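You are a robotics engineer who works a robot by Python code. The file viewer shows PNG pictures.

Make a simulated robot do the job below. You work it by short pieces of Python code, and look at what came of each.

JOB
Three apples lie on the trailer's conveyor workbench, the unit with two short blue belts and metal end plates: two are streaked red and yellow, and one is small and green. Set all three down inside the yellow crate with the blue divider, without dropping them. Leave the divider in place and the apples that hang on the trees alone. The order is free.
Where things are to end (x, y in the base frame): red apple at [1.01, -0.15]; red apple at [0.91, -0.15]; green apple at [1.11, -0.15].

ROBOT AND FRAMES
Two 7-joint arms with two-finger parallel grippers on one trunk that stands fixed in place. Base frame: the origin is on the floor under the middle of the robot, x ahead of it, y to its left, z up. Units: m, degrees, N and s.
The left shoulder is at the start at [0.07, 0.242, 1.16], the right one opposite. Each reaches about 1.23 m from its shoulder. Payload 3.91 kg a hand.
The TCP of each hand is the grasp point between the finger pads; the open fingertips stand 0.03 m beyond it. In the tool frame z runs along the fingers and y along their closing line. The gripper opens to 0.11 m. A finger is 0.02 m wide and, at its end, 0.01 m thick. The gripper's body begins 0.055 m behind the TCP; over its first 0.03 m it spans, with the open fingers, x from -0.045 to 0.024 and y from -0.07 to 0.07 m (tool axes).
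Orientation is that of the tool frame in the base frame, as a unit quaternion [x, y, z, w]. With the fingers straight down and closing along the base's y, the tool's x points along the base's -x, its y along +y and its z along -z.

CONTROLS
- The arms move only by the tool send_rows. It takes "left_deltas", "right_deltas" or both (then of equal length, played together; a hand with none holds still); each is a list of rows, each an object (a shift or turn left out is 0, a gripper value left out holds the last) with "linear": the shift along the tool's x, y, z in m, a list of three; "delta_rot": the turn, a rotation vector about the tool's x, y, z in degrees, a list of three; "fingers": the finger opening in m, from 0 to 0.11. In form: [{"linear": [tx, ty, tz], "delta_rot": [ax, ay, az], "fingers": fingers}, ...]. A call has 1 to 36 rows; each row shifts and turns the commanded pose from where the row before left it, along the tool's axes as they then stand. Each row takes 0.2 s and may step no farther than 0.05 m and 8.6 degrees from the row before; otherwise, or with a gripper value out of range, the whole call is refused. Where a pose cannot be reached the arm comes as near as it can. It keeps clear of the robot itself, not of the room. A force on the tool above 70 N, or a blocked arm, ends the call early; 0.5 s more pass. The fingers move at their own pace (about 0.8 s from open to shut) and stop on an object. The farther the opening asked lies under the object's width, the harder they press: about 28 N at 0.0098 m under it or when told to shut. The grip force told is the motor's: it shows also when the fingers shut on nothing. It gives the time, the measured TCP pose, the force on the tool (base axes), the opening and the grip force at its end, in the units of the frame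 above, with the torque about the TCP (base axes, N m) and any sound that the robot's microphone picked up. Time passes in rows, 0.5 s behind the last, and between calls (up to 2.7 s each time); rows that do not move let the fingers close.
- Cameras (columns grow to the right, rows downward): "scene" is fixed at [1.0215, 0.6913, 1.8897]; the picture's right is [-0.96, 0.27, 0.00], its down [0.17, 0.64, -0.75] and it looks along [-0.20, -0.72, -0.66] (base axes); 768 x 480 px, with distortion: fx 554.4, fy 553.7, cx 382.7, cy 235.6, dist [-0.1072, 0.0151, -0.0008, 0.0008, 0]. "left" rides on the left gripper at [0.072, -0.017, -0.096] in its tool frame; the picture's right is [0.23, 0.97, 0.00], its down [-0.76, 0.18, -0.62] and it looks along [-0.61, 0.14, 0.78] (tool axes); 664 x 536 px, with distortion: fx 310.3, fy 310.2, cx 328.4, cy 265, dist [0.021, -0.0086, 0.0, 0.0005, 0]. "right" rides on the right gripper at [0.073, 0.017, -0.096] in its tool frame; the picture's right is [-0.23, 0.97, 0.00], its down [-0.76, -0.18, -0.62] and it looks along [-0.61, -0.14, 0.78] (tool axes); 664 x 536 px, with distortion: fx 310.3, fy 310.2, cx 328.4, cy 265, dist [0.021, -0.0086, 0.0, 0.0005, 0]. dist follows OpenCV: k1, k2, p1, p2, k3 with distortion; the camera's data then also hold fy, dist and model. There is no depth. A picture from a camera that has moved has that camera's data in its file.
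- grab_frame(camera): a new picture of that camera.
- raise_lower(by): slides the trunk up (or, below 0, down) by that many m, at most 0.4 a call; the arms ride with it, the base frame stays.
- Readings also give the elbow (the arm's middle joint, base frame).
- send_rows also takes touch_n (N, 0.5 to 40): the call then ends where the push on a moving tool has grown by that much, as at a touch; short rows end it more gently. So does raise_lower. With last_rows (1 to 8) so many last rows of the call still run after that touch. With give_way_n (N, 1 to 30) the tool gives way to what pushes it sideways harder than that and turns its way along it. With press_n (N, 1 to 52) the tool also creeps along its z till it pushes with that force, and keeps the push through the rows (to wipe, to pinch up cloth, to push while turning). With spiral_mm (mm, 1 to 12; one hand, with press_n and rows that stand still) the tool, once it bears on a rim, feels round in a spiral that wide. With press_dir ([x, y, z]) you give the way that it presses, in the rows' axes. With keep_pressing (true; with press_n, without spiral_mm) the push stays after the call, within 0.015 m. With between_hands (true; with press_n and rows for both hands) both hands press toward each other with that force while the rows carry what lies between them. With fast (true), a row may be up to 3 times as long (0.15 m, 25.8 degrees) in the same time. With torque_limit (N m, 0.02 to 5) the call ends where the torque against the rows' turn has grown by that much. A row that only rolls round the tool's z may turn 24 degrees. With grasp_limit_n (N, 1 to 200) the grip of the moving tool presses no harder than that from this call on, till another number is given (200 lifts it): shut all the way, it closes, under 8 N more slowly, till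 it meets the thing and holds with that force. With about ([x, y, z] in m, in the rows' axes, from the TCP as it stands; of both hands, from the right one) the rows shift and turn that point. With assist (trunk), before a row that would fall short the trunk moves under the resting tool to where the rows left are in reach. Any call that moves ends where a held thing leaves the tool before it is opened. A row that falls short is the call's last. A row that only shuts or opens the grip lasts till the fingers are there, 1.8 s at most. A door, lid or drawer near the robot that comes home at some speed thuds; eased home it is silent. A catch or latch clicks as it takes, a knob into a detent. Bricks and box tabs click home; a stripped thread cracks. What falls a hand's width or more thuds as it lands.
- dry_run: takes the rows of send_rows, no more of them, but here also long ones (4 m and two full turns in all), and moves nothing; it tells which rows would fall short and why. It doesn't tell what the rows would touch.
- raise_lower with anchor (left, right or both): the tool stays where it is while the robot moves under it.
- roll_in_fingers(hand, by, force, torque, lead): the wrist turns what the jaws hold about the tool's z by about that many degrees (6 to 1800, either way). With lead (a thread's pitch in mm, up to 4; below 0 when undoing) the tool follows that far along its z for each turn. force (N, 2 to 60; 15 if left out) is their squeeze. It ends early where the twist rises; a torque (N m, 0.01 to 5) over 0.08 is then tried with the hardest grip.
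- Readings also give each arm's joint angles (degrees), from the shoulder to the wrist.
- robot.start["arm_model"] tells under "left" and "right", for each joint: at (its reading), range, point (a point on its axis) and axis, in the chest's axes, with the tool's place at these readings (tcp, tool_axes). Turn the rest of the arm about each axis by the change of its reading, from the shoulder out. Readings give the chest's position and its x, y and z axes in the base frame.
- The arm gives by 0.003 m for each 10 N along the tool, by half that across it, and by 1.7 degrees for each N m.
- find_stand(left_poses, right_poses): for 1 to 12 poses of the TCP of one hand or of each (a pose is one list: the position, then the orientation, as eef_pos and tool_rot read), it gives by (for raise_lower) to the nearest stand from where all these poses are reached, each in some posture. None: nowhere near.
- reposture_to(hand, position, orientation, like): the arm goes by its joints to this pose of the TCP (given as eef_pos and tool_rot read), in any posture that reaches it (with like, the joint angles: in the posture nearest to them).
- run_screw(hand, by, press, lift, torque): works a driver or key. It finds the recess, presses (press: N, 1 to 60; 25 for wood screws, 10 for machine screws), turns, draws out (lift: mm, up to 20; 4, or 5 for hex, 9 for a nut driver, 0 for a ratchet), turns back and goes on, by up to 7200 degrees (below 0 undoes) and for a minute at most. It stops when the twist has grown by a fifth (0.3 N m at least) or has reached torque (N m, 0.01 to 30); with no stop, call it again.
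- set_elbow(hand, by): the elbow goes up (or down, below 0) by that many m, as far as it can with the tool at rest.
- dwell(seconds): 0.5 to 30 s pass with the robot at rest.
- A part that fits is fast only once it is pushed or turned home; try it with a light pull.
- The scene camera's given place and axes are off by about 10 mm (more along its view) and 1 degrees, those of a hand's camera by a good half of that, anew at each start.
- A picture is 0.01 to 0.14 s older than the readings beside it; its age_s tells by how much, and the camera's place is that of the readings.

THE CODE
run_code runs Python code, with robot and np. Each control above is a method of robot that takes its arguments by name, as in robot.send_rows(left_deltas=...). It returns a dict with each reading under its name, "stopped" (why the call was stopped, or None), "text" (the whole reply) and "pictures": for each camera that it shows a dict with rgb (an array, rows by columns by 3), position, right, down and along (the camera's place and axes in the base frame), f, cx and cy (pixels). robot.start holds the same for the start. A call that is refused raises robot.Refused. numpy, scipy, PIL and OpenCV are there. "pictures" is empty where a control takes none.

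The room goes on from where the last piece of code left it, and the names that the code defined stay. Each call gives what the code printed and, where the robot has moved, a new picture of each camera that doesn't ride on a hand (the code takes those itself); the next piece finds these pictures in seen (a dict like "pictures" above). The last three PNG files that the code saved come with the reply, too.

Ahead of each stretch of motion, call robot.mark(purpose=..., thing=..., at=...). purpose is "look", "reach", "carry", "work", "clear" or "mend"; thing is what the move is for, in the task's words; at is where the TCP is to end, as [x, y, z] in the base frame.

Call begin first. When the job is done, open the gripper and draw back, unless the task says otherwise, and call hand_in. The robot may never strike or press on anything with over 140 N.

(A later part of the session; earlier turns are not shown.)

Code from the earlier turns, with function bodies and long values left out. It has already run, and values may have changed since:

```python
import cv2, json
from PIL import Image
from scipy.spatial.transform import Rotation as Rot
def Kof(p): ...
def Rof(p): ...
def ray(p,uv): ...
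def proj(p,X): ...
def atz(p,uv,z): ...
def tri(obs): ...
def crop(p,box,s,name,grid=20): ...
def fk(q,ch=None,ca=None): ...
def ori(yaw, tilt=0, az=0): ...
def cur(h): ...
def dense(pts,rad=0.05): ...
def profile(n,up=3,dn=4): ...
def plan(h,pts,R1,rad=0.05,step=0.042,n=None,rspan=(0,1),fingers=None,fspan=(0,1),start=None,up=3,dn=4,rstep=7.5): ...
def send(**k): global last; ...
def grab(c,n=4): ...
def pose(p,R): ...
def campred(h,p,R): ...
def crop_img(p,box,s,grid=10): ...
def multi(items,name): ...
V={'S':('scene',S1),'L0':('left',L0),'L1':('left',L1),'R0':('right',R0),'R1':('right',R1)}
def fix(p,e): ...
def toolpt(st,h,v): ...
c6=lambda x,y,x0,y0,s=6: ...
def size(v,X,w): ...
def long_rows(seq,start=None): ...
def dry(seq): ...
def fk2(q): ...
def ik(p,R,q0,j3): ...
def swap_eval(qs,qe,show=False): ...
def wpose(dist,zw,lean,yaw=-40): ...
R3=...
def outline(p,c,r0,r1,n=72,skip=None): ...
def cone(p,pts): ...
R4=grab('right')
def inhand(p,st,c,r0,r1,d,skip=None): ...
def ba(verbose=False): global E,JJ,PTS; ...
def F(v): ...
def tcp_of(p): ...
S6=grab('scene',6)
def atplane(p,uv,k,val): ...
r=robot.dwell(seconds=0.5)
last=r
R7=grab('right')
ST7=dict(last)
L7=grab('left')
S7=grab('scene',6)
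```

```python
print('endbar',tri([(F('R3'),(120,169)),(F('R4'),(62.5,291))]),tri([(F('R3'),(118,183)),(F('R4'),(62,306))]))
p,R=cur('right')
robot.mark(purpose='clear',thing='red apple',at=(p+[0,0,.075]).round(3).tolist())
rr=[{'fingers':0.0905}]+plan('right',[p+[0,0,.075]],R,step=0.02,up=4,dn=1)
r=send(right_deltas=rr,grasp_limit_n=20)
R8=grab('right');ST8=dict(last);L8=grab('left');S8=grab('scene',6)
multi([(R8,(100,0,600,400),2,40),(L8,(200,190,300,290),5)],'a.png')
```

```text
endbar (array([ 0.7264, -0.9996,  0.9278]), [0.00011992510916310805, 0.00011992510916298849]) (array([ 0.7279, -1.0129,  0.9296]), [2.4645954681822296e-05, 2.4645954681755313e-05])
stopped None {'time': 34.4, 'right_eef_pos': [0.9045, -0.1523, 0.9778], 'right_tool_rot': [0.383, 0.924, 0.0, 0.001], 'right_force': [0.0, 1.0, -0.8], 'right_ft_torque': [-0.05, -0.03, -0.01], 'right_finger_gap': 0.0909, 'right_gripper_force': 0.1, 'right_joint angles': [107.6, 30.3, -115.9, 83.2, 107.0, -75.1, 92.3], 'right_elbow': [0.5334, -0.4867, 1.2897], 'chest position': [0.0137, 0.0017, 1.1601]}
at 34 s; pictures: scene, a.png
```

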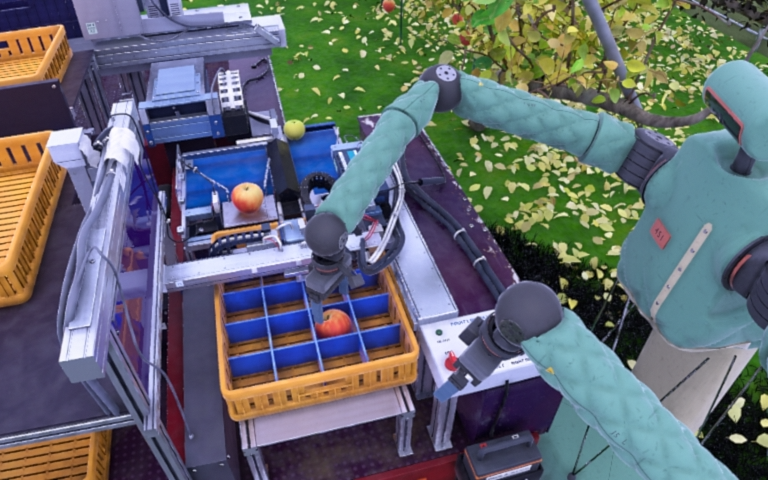

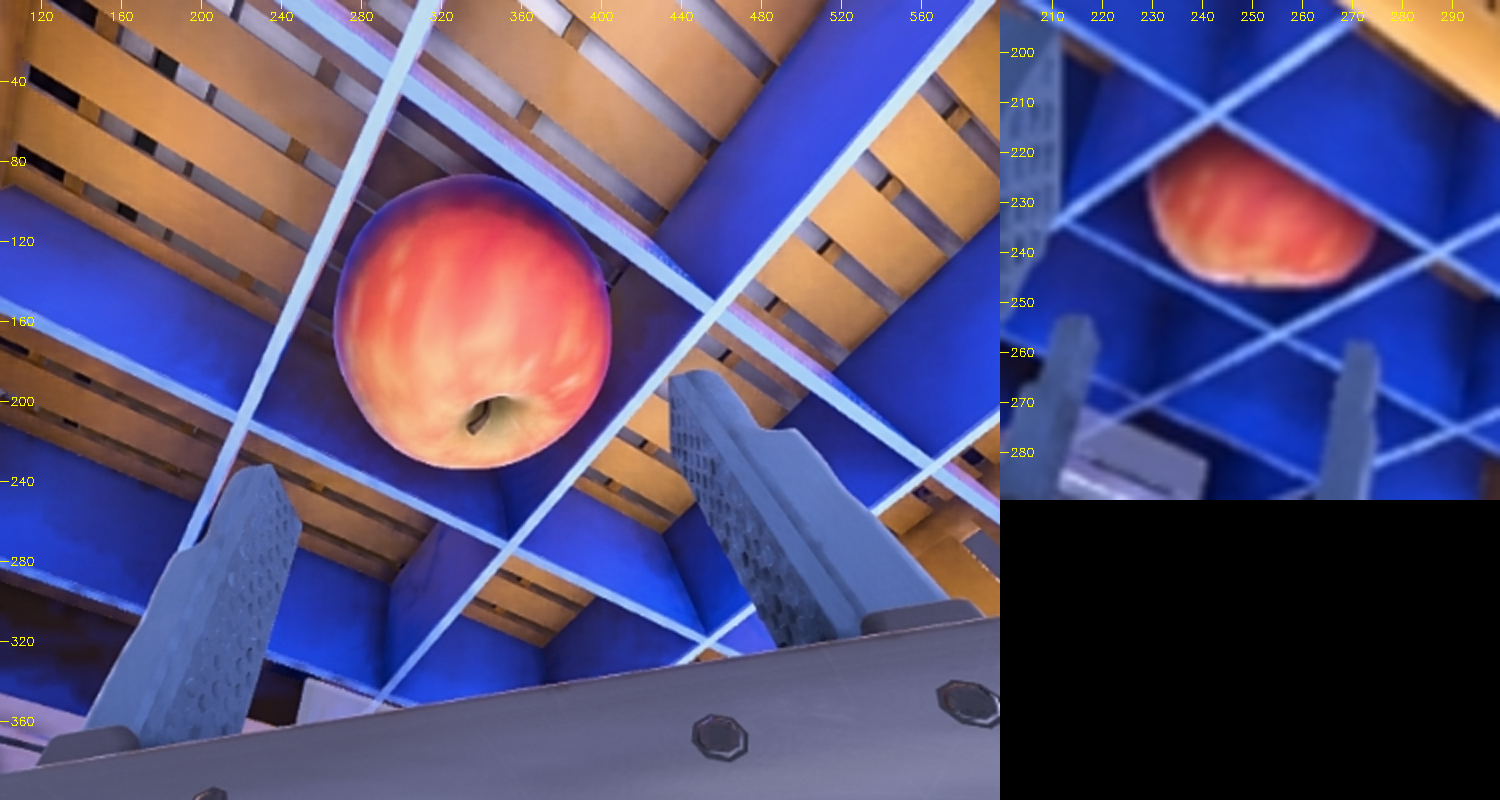

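```python
G=PTS['G'].copy();RG=ori(-22,12,-42);ax=RG.apply([0,0,1])
pre=G-ax*0.10;gr=G-ax*0.020;p,R=cur('right')
rr=plan('right',[[p[0],p[1]-0.005,1.135],G-ax*0.187,pre],RG,rad=[0.12,0.10],step=0.044,up=3,dn=5)
t=robot.dry_run(right_deltas=rr+plan('right',[gr],RG,start=(pre,RG)))['text'];print(len(rr),t)
if t.startswith('every'):
    robot.mark(purpose='reach',thing='green apple',at=gr.round(3).tolist())
    r=send(right_deltas=rr)
    R9=grab('right');ST9=dict(last);S9=grab('scene',6);V['R9']=('right',R9)
    c=proj(F('R9'),G)[0];print(c,tcp_of(R9)[0],pre)
    print(inhand(R9,ST9,c,42,66,0.0697))
    crop(R9,(0,0,664,536),2,'a.png',40)
```

```text
26 every row is in reach
stopped None {'time': 39.9, 'right_eef_pos': [0.8621, -0.9433, 1.0488], 'right_tool_rot': [0.193, 0.976, -0.051, 0.09], 'right_force': [0.8, -0.7, -0.5], 'right_ft_torque': [-0.04, -0.02, -0.03], 'right_finger_gap': 0.0909, 'right_gripper_force': 0.0, 'right_joint angles': [106.3, 57.8, -115.5, 36.1, 100.9, -78.4, -0.9], 'right_elbow': [0.3759, -0.6819, 1.2341], 'chest position': [0.0118, -0.0025, 1.1602]}
[333.2645 166.9462] [ 0.8621 -0.9444  1.0481] [ 0.8595 -0.9406  1.0504]
(array([335.3, 168. ]), np.float64(0.1696), np.float64(0.34), array([0.0014, 0.0019, 0.099 ]), array([ 0.877 , -0.9543,  0.9515]))
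at 40 s; pictures: scene, a.png
```

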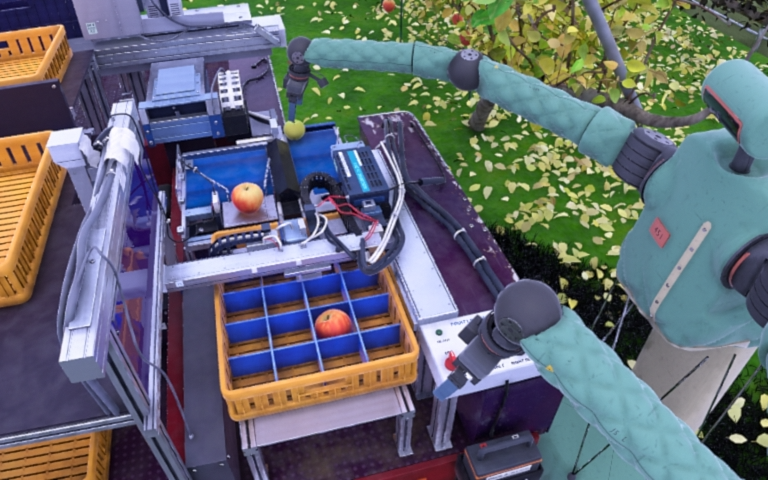

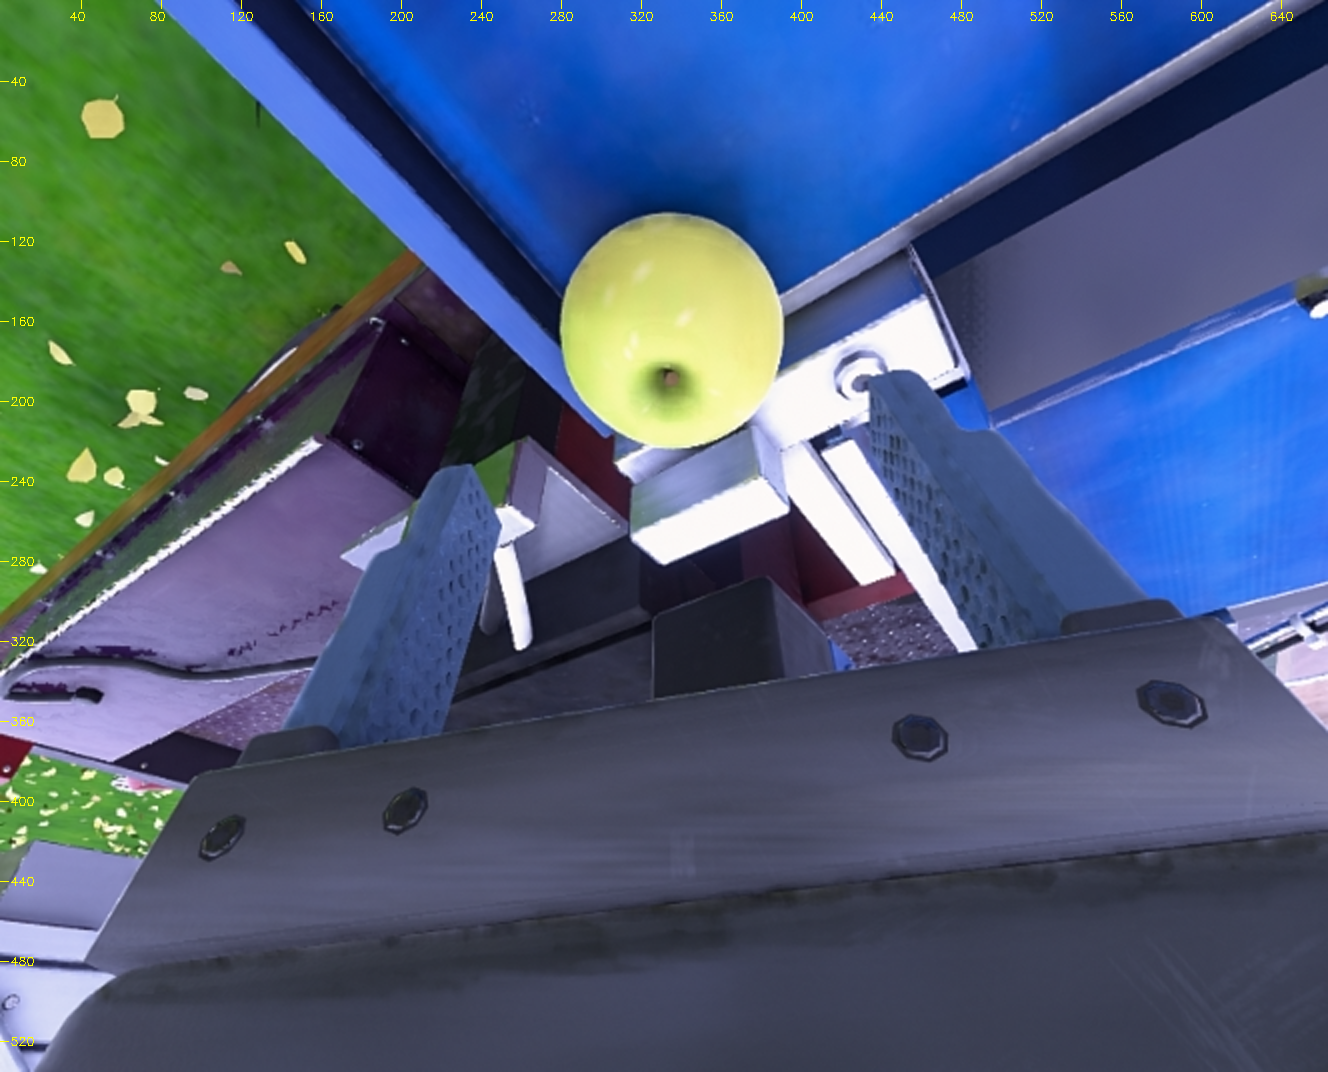

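```python
def stof(p):
    t,R=tcp_of(p);return {'right_eef_pos':t.tolist(),'right_tool_rot':R.as_quat().tolist()}
R9=grab('right');V['R9']=('right',R9);ST9=stof(R9);print(ST9)
print(inhand(R9,ST9,(335,166),42,66,0.0697))
for k in ['sens_a','sens_b','sens_c','roof_c','Gstem']: print(k,proj(F('R9'),PTS[k]))
t,R=tcp_of(R9)
print(t+R.apply(np.array([[-.01,.055,.03],[.01,-.055,.03],[-.01,-.055,.03],[-.045,.07,-.055],[-.045,-.07,-.055]])+[0.001,0.001,.078]))
crop(R9,(260,90,500,300),5,'a.png',20)
```

```text
{'right_eef_pos': [0.8621333526840884, -0.9444320807211187, 1.0480807605538593], 'right_tool_rot': [0.1929998922653824, 0.9758018769342192, -0.050619331112868926, 0.08943948722399801]}
(array([335.3, 168. ]), np.float64(0.1696), np.float64(0.33), array([0.0016, 0.0028, 0.0981]), array([ 0.877 , -0.9544,  0.9515]))
sens_a [[379.5593 235.9139]]
sens_b [[315.0043 267.2263]]
sens_c [[331.5286 282.259 ]]
roof_c [[463.5608 148.8709]]
Gstem [[334.6393 188.4994]]
[[ 0.9087 -0.9106  0.9405]
 [ 0.848  -1.0045  0.9437]
 [ 0.8662 -1.0118  0.9476]
 [ 0.9331 -0.8983  1.0295]
 [ 0.8791 -1.0272  1.0385]]
at 40 s; pictures: a.png
```

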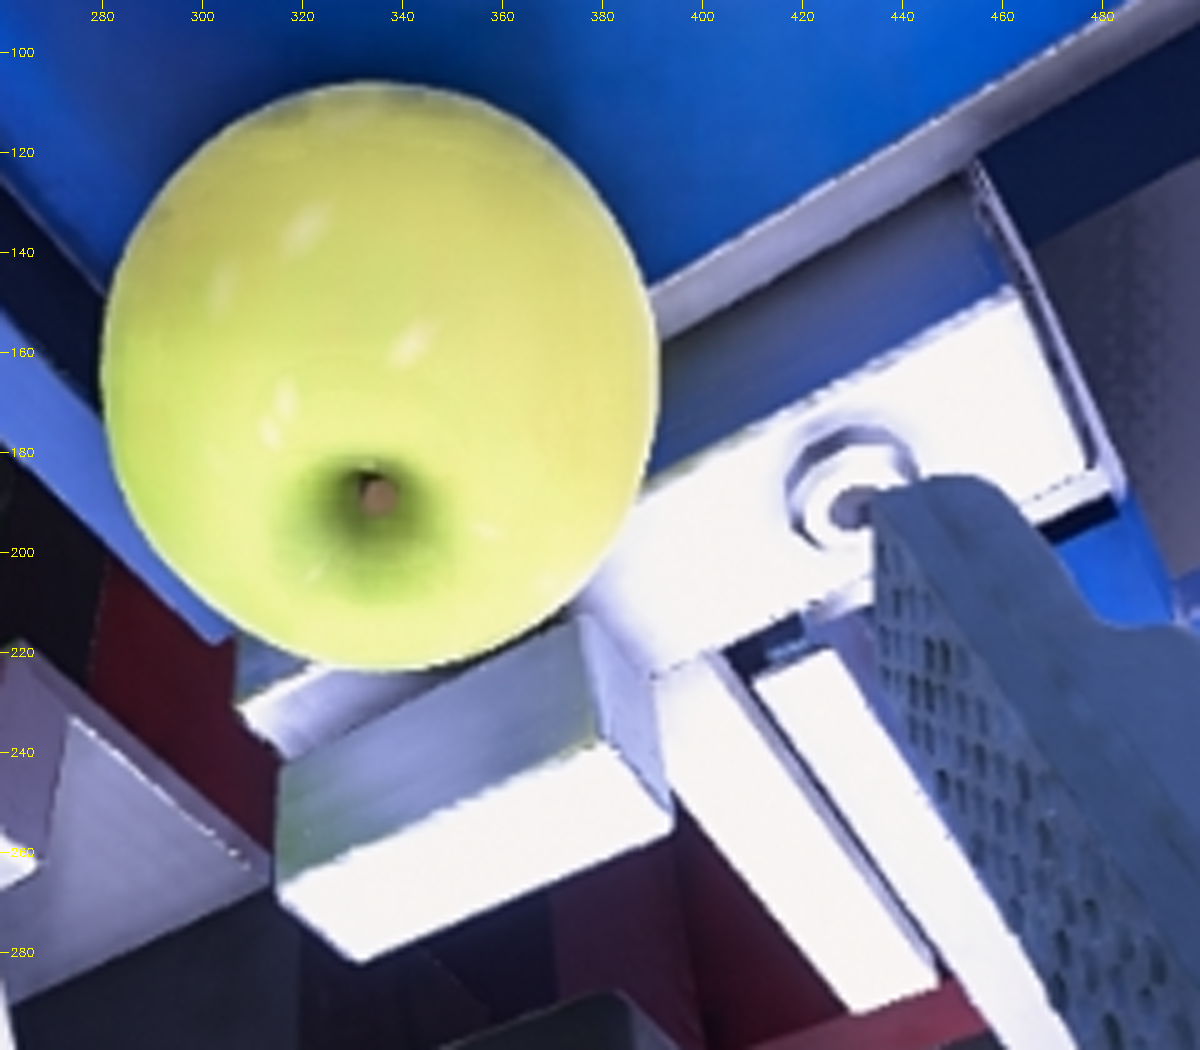

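```python
p,R=tcp_of(R9)
gr=p+R.apply([0.0015,0.002,0.079]);Rg=R*Rot.from_euler('z',-5,degrees=True)
rr=plan('right',[gr],Rg,start=(p,R),step=0.022,up=2,dn=4,fingers=(0.086,0.086))
print(robot.dry_run(right_deltas=rr)['text'])
r=send(right_deltas=rr+[{'fingers':0.0}],grasp_limit_n=18)
R10=grab('right');ST10=stof(R10);S10=grab('scene',6);print(ST10,gr)
print(inhand(R10,ST10,(337,240),68,95,0.0697))
multi([(R10,(0,0,664,536),1.5,40),(S10,(255,60,355,170),7)],'a.png')
```

```text
every row is in reach
stopped None {'time': 42.7, 'right_eef_pos': [0.8741, -0.9531, 0.9706], 'right_tool_rot': [0.148, 0.984, -0.054, 0.087], 'right_force': [-0.7, -0.1, -0.2], 'right_ft_torque': [-0.04, 0.02, 0.01], 'right_finger_gap': 0.0672, 'right_gripper_force': 14.8, 'right_joint angles': [98.3, 55.4, -113.8, 30.4, 104.2, -73.6, -9.0], 'right_elbow': [0.403, -0.6674, 1.1923], 'chest position': [0.0113, -0.0021, 1.1599]}
{'right_eef_pos': [0.8737633727762588, -0.9519051335904201, 0.9688220587897651], 'right_tool_rot': [0.1474690634309542, 0.9836968771366482, -0.054641226503125924, 0.08722193307097359]} [ 0.8738 -0.9526  0.9703]
(array([334.4, 240. ]), np.float64(0.2534), np.float64(0.45), array([-0.0004, -0.0002,  0.021 ]), array([ 0.8773, -0.955 ,  0.9483]))
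at 43 s; pictures: scene, a.png
```

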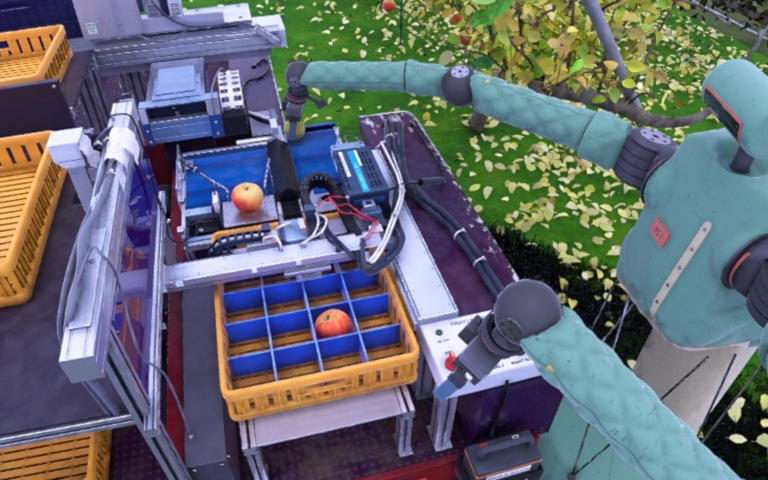

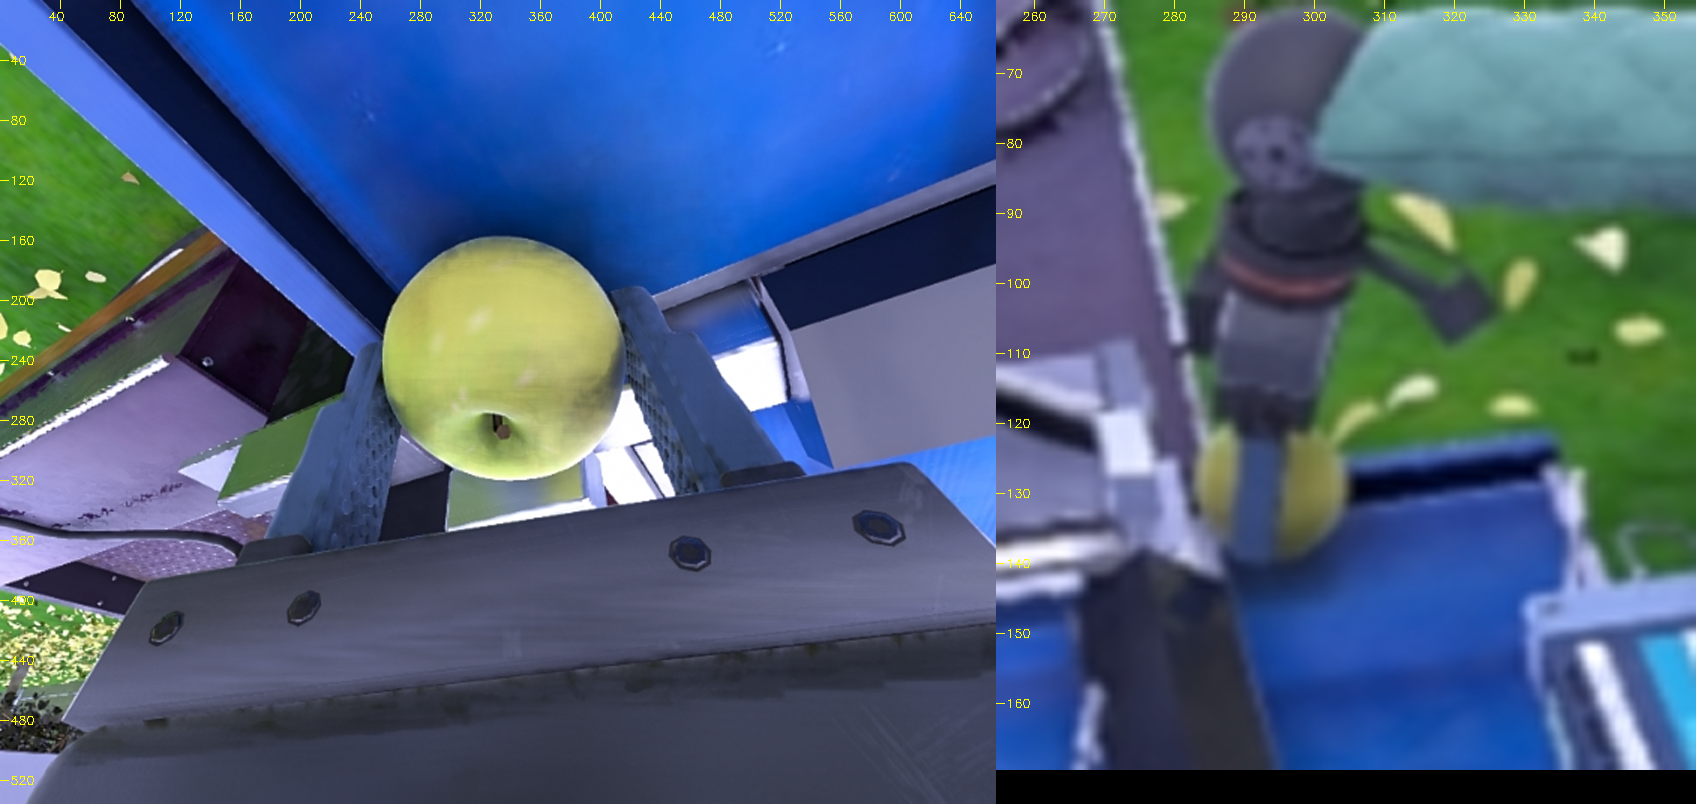

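```python
RP=ori(-45,10,-55);ap=RP.apply([0,0,1]);gc=np.array([1.108,-0.154,0.865]);pl=gc-ap*0.019;hov=pl+[-0.002,0,0.10]
p,R=cur('right')
rr=plan('right',[p-R.apply([0,0,.18]),[1.08,-0.15,1.15],hov],RP,rad=[0.12,0.12],step=0.044,up=4,dn=5)
t=robot.dry_run(right_deltas=rr+long_rows([(pl-[0,0,.008],RP)],start=(hov,RP)))['text'];print(len(rr),t)
if t.startswith('every'):
    robot.mark(purpose='carry',thing='green apple',at=pl.round(3).tolist())
    r=send(right_deltas=rr)
```

```text
29 every row is in reach
stopped None {'time': 48.8, 'right_eef_pos': [1.103, -0.1472, 0.9793], 'right_tool_rot': [0.379, 0.921, -0.049, 0.074], 'right_force': [0.5, 0.2, -1.2], 'right_ft_torque': [0.04, -0.01, 0.0], 'right_finger_gap': 0.0672, 'right_gripper_force': 14.7, 'right_joint angles': [98.9, 9.8, -115.6, 38.3, 104.0, -80.3, 71.3], 'right_elbow': [0.6044, -0.3012, 1.2295], 'chest position': [0.0137, 0.0035, 1.16]}
at 49 s; pictures: scene
```

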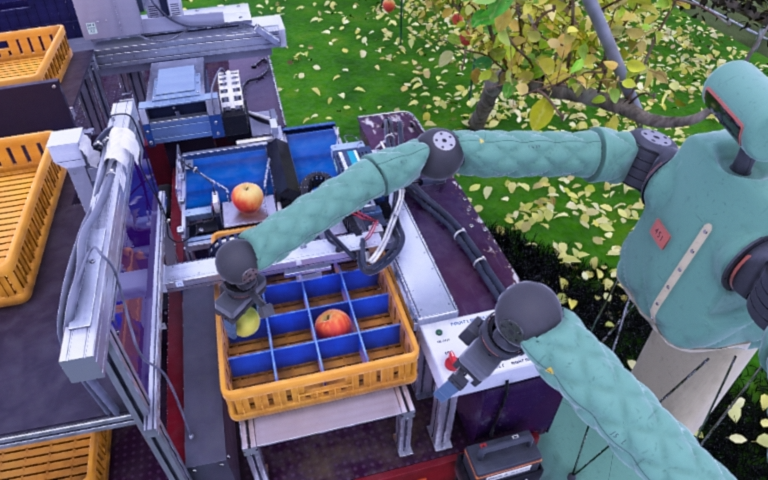

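```python
R11=grab('right');ST11=stof(R11);S11=grab('scene',6);L11=grab('left');print(ST11,hov)
V['R11']=('right',R11);V['L11']=('left',L11)
print(inhand(R11,ST11,(337,240),68,95,0.0687))
for k in ['B1','C1','end1','B2','C2','end2']: print(k,proj(F('R11'),PTS[k]))
crop(R11,(0,0,664,536),2,'a.png',40);multi([(S11,(180,200,320,370),5),(L11,(240,200,410,370),5)],'b.png')
```

```text
{'right_eef_pos': [1.1022679100447135, -0.14851178428881617, 0.9785848819611905], 'right_tool_rot': [0.3786417929418323, 0.9210969900356797, -0.04920230347681323, 0.07609113560449234]} [ 1.1041 -0.1513  0.9837]
(array([335.2, 240.7]), np.float64(0.2548), np.float64(0.76), array([0.0008, 0.0003, 0.0185]), array([ 1.1038, -0.1505,  0.9602]))
B1 [[ -20.593  -207.7811]]
C1 [[295.7115  14.558 ]]
end1 [[460.9578 138.9979]]
B2 [[  4.7389 101.693 ]]
C2 [[218.4439 193.3526]]
end2 [[351.6117 249.7869]]
at 49 s; pictures: a.png, b.png
```

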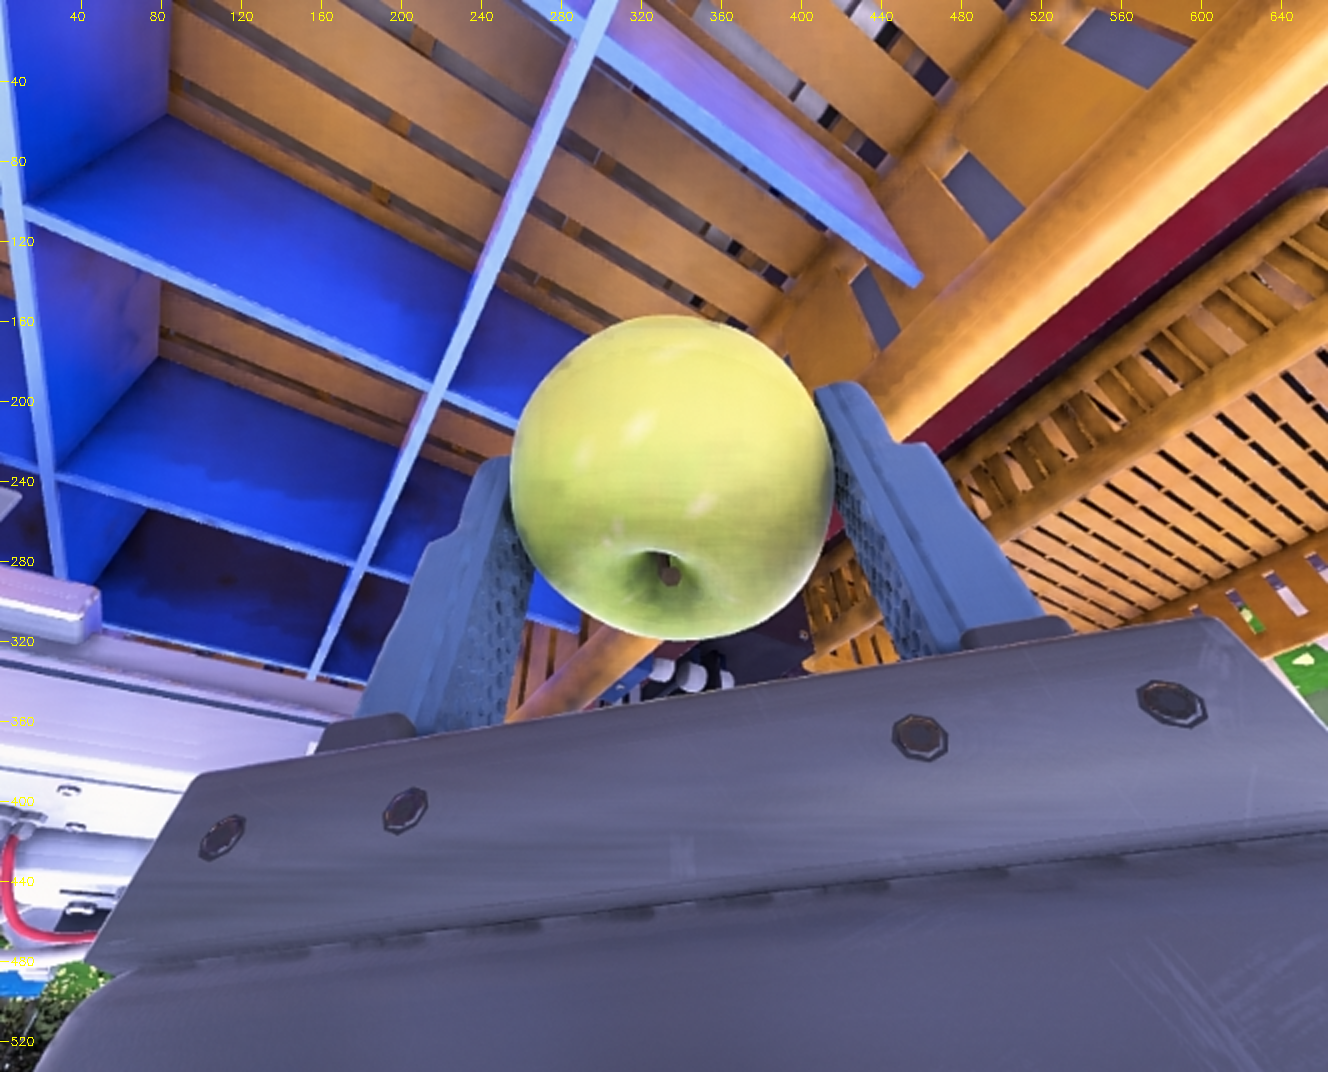

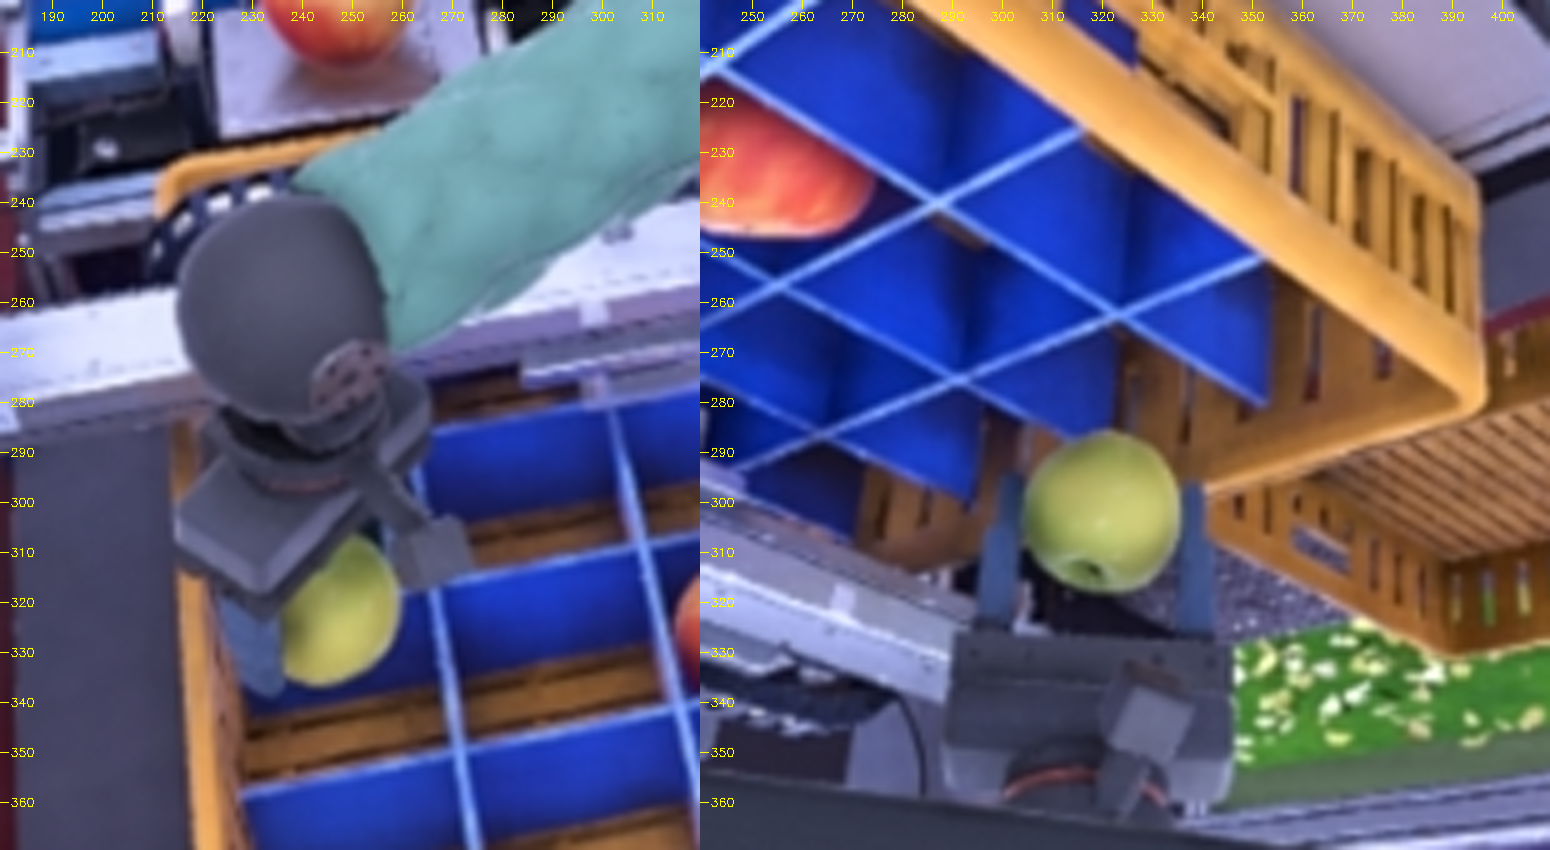

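```python
print('rim',atz(F('R11'),(440,175),.92),atz(F('R11'),(560,56),.92),atz(F('R11'),(500,182),.925))
p,R=tcp_of(R11);d=np.array([0.004,-0.004,-0.0965]);pl=p+d
def fingers_at(p,R,gap,z):
    o=[]
    for x in (-.011,.011):
        for y in (-1,1):
            a=p+R.apply([x,y*(gap/2+.014),0]);zz=R.apply([0,0,1]);o.append(a+zz*(z-a[2])/zz[2])
    return np.array(o)
f=fingers_at(pl,R,.073,.902);print(f.min(0),f.max(0),fingers_at(pl,R,.073,.885).min(0),fingers_at(pl,R,.073,.885).max(0))
print(pl+R.apply([[-.045,.07,-.055],[.024,.07,-.055],[0,.07,-.055],[-.045,-.07,-.055]]))
ok=f.min(0)[0]>1.0585 and f.max(0)[1]<-0.1045 and f.min(0)[1]>-0.1985
if ok:
    rr=plan('right',[p+[0.004,-0.004,-0.04],pl+[0,0,-0.005]],R,start=(p,R),rad=0.015,step=0.008,up=1,dn=6)
    r=send(right_deltas=rr,touch_n=3)
    R12=grab('right');ST12=stof(R12);L12=grab('left');print(ST12)
    print(inhand(R12,ST12,(337,240),68,95,0.0687))
    multi([(R12,(100,0,600,400),2,40),(L12,(260,220,380,340),5)],'a.png')
```

```text
rim [ 1.1468 -0.1164  0.92  ] [ 1.1463 -0.0562  0.92  ] [ 1.172 -0.102  0.925]
[ 1.0608 -0.1934  0.902 ] [ 1.1475 -0.1056  0.902 ] [ 1.0626 -0.196   0.885 ] [ 1.1493 -0.1082  0.885 ]
[[ 1.1815 -0.1258  0.9419]
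 [ 1.1331 -0.0782  0.9296]
 [ 1.15   -0.0948  0.9339]
 [ 1.0828 -0.225   0.9465]]
stopped stopped in row 16 (right hand): the force on the tool changed by as much as was asked; the commanded pose now lies on the row's line, as far along as the tool got {'time': 53.7, 'right_eef_pos': [1.1078, -0.1514, 0.8838], 'right_tool_rot': [0.382, 0.92, -0.05, 0.073], 'right_force': [-0.1, 0.1, -1.9], 'right_ft_torque': [0.0, 0.01, 0.0], 'right_finger_gap': 0.0672, 'right_gripper_force': 15.1, 'right_joint angles': [93.7, 8.0, -117.8, 34.5, 104.4, -75.9, 70.4], 'right_elbow': [0.6135, -0.2835, 1.1727], 'chest position': [0.0135, 0.003, 1.1521]}
{'right_eef_pos': [1.1073021081279364, -0.15138365129007664, 0.8827780342713341], 'right_tool_rot': [0.3819766732549867, 0.9197801306509247, -0.05002699471164269, 0.07480395811013199]}
(array([337.4, 239.8]), np.float64(0.2582), np.float64(1.52), array([0.0019, 0.0015, 0.0173]), array([ 1.1088, -0.1516,  0.8654]))
at 54 s; pictures: scene, a.png
```

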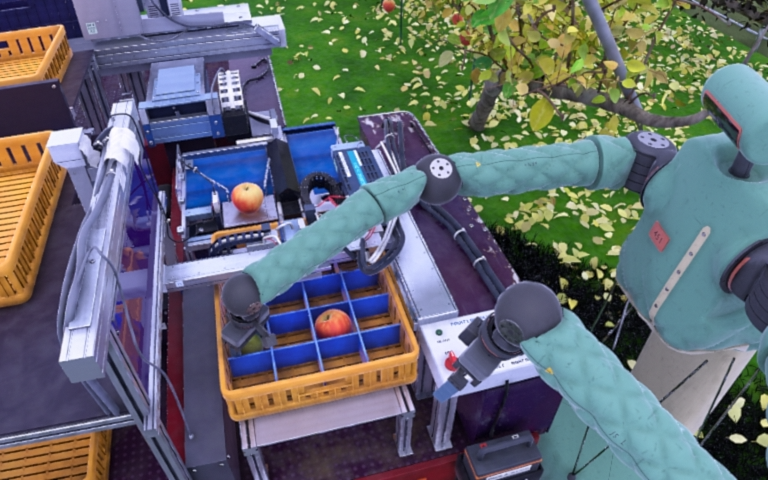

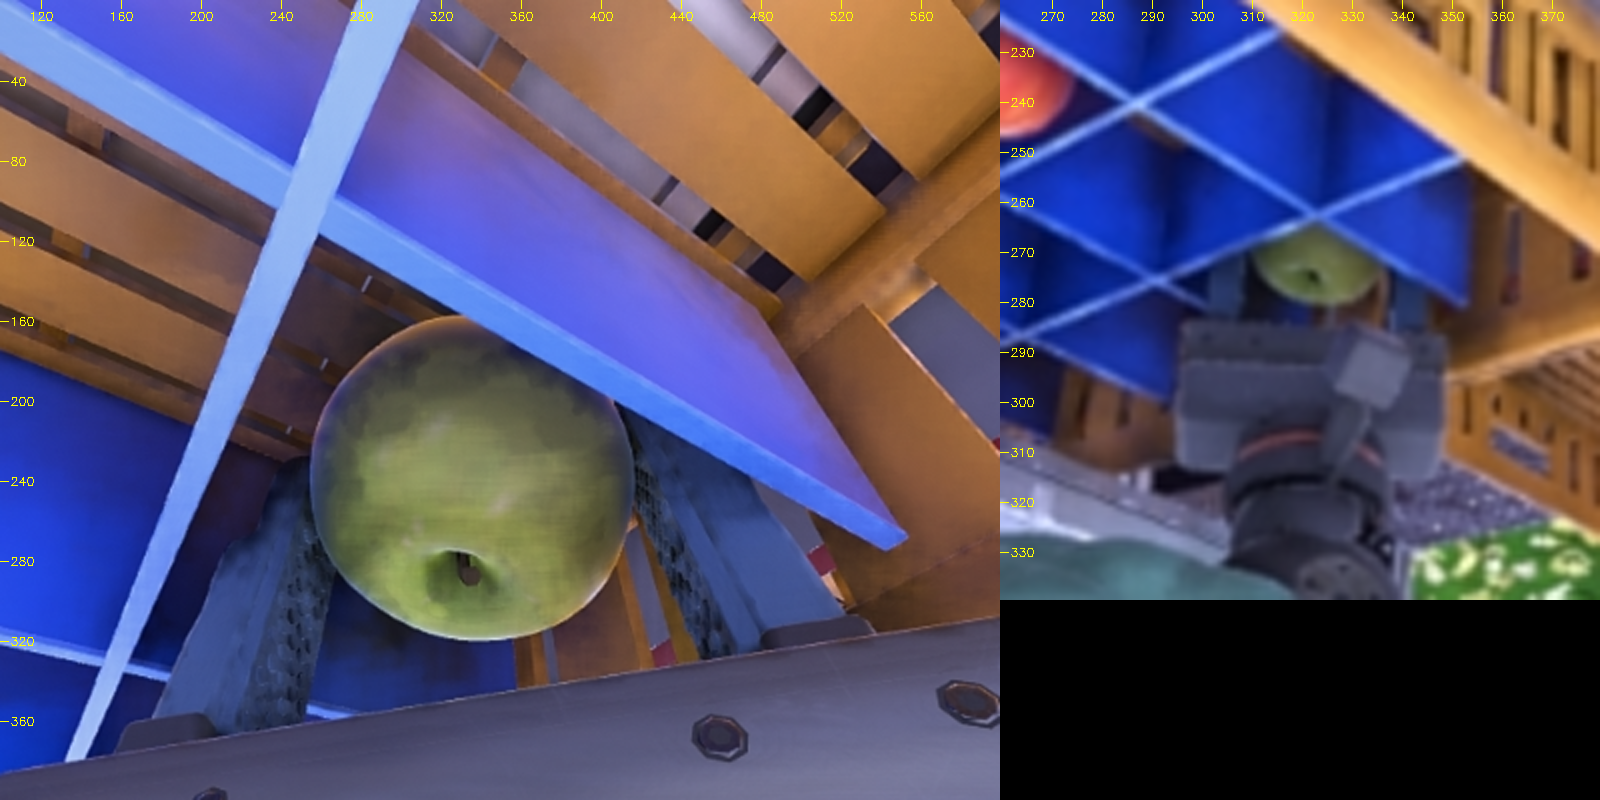

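```python
p,R=tcp_of(R12)
up=p+[-0.005,0,0.085]
robot.mark(purpose='clear',thing='green apple',at=up.round(3).tolist())
rr=[{'fingers':0.0715}]+plan('right',[p+[-0.002,0,0.02],up],R,start=(p,R),rad=0.01,step=0.025,up=4,dn=1)
r=send(right_deltas=rr)
A=np.array([1.056,-0.598,0.965]);RA=ori(-10,6,-20);ax=RA.apply([0,0,1]);pre=A-ax*0.125
if r['stopped'] is None and abs(r['right_gripper_force'])<1.5:
    rr=plan('right',[[up[0]-0.025,up[1]-0.005,1.135],[pre[0],pre[1]+0.06,1.135],pre],RA,start=(up,R),rad=[0.1,0.08],step=0.044,up=2,dn=5)
    t=robot.dry_run(right_deltas=rr+long_rows([(A-ax*.02,RA)],start=(pre,RA)))['text'];print(len(rr),t)
    if t.startswith('every'):
        robot.mark(purpose='reach',thing='red apple on the metal plate',at=(A-ax*.024).round(3).tolist())
        r=send(right_deltas=rr[:3]+[dict(x,fingers=0.11) for x in rr[3:]])
        R13=grab('right');ST13=stof(R13);S13=grab('scene',6);V['R13']=('right',R13);print(ST13,pre)
        crop(R13,(0,0,664,536),2,'a.png',40);crop(S13,(180,90,380,380),4,'b.png',20)
```

```text
stopped None {'time': 55.8, 'right_eef_pos': [1.1036, -0.1503, 0.9691], 'right_tool_rot': [0.382, 0.92, -0.05, 0.073], 'right_force': [-0.3, 0.3, -0.2], 'right_ft_torque': [0.0, -0.02, -0.04], 'right_finger_gap': 0.0712, 'right_gripper_force': 0.0, 'right_joint angles': [99.0, 9.2, -117.1, 37.1, 105.6, -80.1, 70.8], 'right_elbow': [0.6044, -0.2954, 1.2199], 'chest position': [0.0125, 0.0035, 1.1518]}
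17 every row is in reach
stopped None {'time': 59.4, 'right_eef_pos': [1.0443, -0.5956, 1.0906], 'right_tool_rot': [0.085, 0.995, -0.013, 0.051], 'right_force': [0.3, 0.7, -0.1], 'right_ft_torque': [-0.02, 0.0, 0.0], 'right_finger_gap': 0.1098, 'right_gripper_force': 0.0, 'right_joint angles': [104.9, 36.2, -112.7, 36.0, 106.4, -85.4, 7.6], 'right_elbow': [0.5133, -0.5353, 1.2627], 'chest position': [0.013, -0.001, 1.1592]}
{'right_eef_pos': [1.0449295112955217, -0.5952868148668452, 1.0893945730155226], 'right_tool_rot': [0.08478003852155395, 0.9950395012539748, -0.011715384510966707, 0.050709819347786636]} [ 1.0437 -0.5935  1.0893]
at 59 s; pictures: scene, a.png, b.png
```

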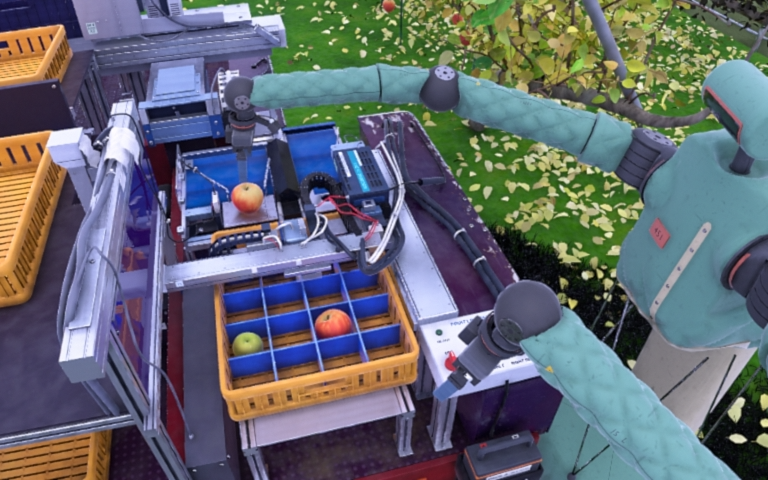

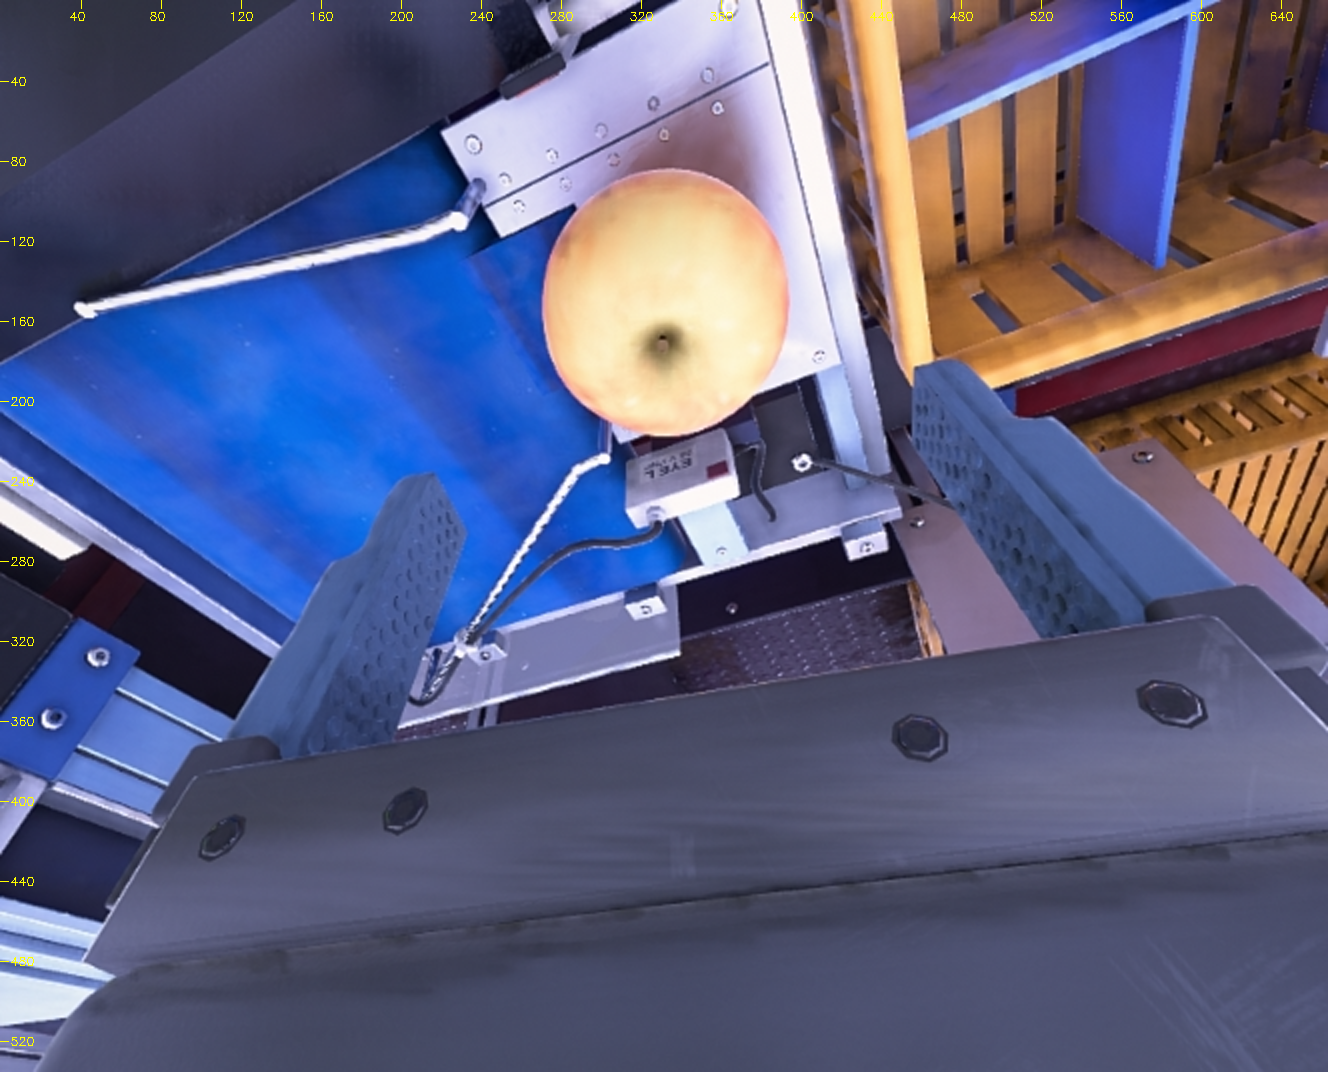

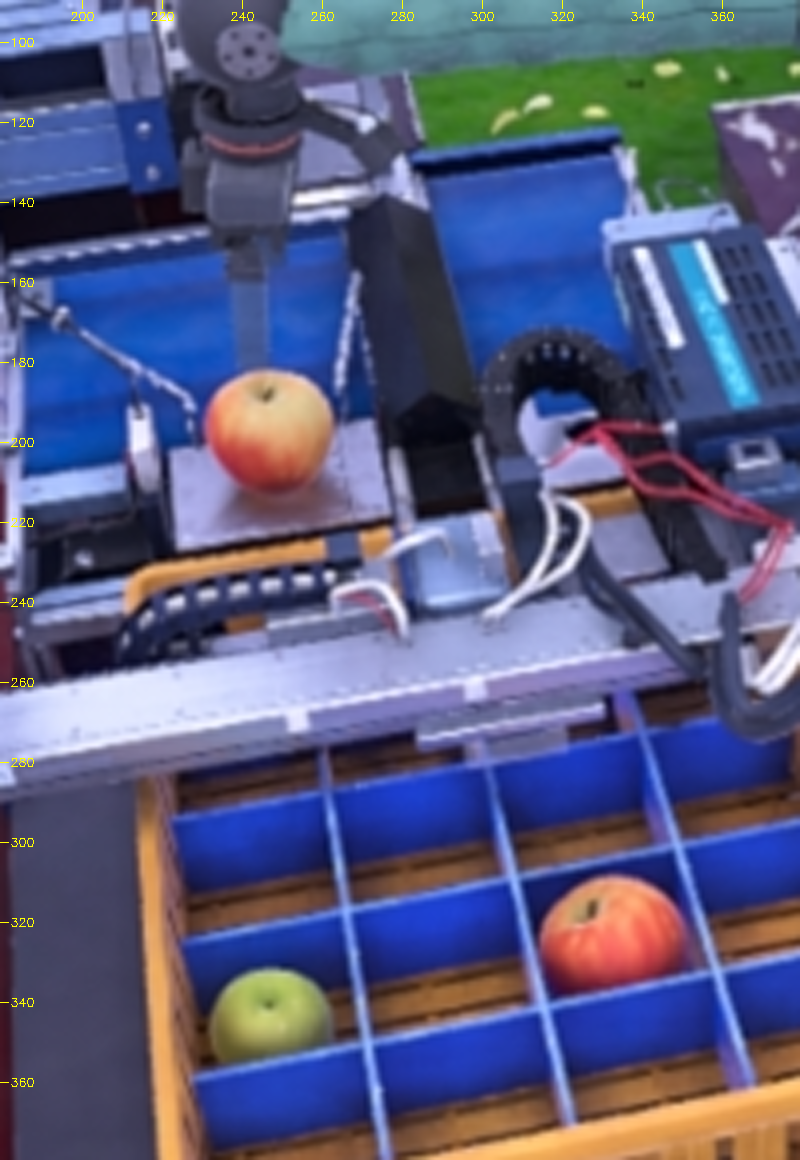

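```python
def outline2(p,c,r0,r1,w,n=90,skip=None):
    im=cv2.GaussianBlur(p['rgb'].astype(np.float32),(0,0),0.6); g=im@np.array(w,np.float32);pts=[]
    for a in np.linspace(0,2*np.pi,n,endpoint=False):
        if skip and skip(np.degrees(a)): continue
        rs=np.arange(r0,r1,0.1);xs=(c[0]+rs*np.cos(a)).astype(np.float32);ys=(c[1]+rs*np.sin(a)).astype(np.float32)
        v=cv2.remap(g,xs[None],ys[None],cv2.INTER_CUBIC)[0];d=v[16:]-v[:-16];i=np.argmin(d)+8;pts.append((xs[i],ys[i]))
    return np.array(pts,float)
oR=outline2(R13,(332.5,151),55,72,[1,0.5,-1]);oS=outline2(S6,(247,197.3),12,19,[1,0,-0.7])
uvR,aR,resR=cone(F('R13'),oR);uvS,aS,resS=cone(F('S'),oS)
print(resR[::5].round(1),resS[::5].round(1))
X,e=tri([(F('R13'),uvR),(F('S'),uvS)]);print(X,e,2*np.sin(aR)*np.linalg.norm(X-F('R13')['position']),2*np.sin(aS)*np.linalg.norm(X-F('S')['position']))
for nm,a,b in [('plate c1',(273.3,194),(220.5,65.5)),('plate c2',(223,227.2),(419.5,181)),('guide2',(268.7,157.7),(42,154)),('g2 near',(264,187.5),(229,110)),('g3 near',(226.8,191),(302,229)),('bolt1',(215.3,121.3),(26.5,359)),('bolt2',(217.5,132.7),(49,328.5)),('stem',(246.3,188),(331,171.5))]:
    print(nm,*tri([(F('S'),a),(F('R13'),b)]))
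def planes(p,pts):
    D=np.array([ray(p,uv)[1] for uv in pts]);N=np.cross(np.roll(D,-2,0)-np.roll(D,2,0),D);N/=np.linalg.norm(N,axis=1)[:,None]
    N*=np.sign(((D-D.mean(0))*N).sum(1))[:,None];return N,N@(p['position']-X)
NR,hR=planes(F('R13'),oR);NS,hS=planes(F('S'),oS)
for N,h,nm in [(NR,hR,'R'),(NS,hS,'S')]:
    print(nm,[(int(np.degrees(np.arctan2(n[1],n[0]))),int(np.degrees(np.arcsin(n[2]))),round(float(x)*1000,1)) for n,x in zip(N[::4],h[::4])])
m=np.abs(NS[:,2])<0.6;print('widest level above centre',np.polyfit(NS[m,2],hS[m],2))
im=crop_img(R13,(250,70,420,235),5);im2=crop_img(S6,(222,172,272,222),16)
for q in oR: cv2.circle(im,(int((q[0]-249.5)*5),int((q[1]-69.5)*5)),2,(0,255,0),-1)
for q in oS: cv2.circle(im2,(int((q[0]-221.5)*16),int((q[1]-171.5)*16)),2,(0,255,0),-1)
Image.fromarray(np.hstack([im[:800],im2])).save('a.png')
```

```text
[-1.1 -0.8  3.9 -0.5  0.4  0.4 -0.1  1.1 -0.  -0.4 -0.1 -0.2 -0.1  0.
  0.8  0.8  0.6 -0.1] [ 0.2  0.4  0.3 -1.4 -1.1 -1.1  0.8  0.2  0.3  0.9  0.6  0.3 -0.4 -0.9
 -0.8  0.   0.7  0.9]
[ 1.057  -0.5981  0.9655] [0.0001685494360620003, 0.00016854943606240826] 0.08575345478784643 0.08509596588105317
plate c1 [ 0.9839 -0.651   0.9216] [0.0017873518431547732, 0.0017873518431545388]
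plate c2 [ 1.1349 -0.5409  0.916 ] [0.0005827920282569799, 0.0005827920282566729]
guide2 [ 0.9768 -0.7773  0.9674] [0.0005375172852195196, 0.0005375172852195291]
g2 near [ 1.0063 -0.6527  0.9484] [0.0005056668827365957, 0.0005056668827369193]
g3 near [ 1.1117 -0.6492  0.9583] [0.00016882750584156216, 0.0001688275058417107]
bolt1 [ 1.126  -0.9939  0.9964] [0.0018218763959084471, 0.0018218763959085243]
bolt2 [ 1.1256 -0.9905  0.9567] [0.00032087064790140853, 0.0003208706479014504]
stem [ 1.0541 -0.5986  0.9939] [0.0005524978162192008, 0.0005524978162190404]
R [(72, 10, 42.0), (62, 15, 42.2), (62, 15, 40.7), (14, 32, 41.3), (12, 32, 42.5), (-8, 35, 43.0), (-16, 35, 42.1), (-67, 28, 41.3), (-67, 28, 43.1), (-90, 20, 43.3), (-104, 13, 42.8), (-118, 7, 42.6), (-129, 2, 42.7), (-145, -4, 42.5), (-158, -8, 42.9), (-171, -11, 42.9), (171, -14, 43.1), (157, -14, 43.4), (139, -12, 43.4), (122, -9, 43.6), (107, -4, 43.4), (93, 1, 43.1), (78, 7, 42.3)]
S [(173, -8, 43.0), (155, -28, 41.9), (155, -28, 41.6), (110, -50, 43.7), (97, -52, 39.1), (99, -52, 39.0), (77, -51, 39.2), (76, -51, 42.1), (21, -22, 40.3), (26, -27, 43.5), (13, -12, 43.6), (2, 1, 43.1), (-9, 17, 43.2), (-21, 30, 44.0), (-41, 44, 42.3), (-60, 52, 41.4), (-99, 54, 39.8), (-103, 54, 39.4), (-126, 48, 41.5), (-143, 39, 41.3), (-160, 25, 44.4), (-170, 12, 43.6), (174, -7, 43.4)]
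widest level above centre [-0.0047  0.0018  0.0438]
at 59 s; pictures: a.png
```

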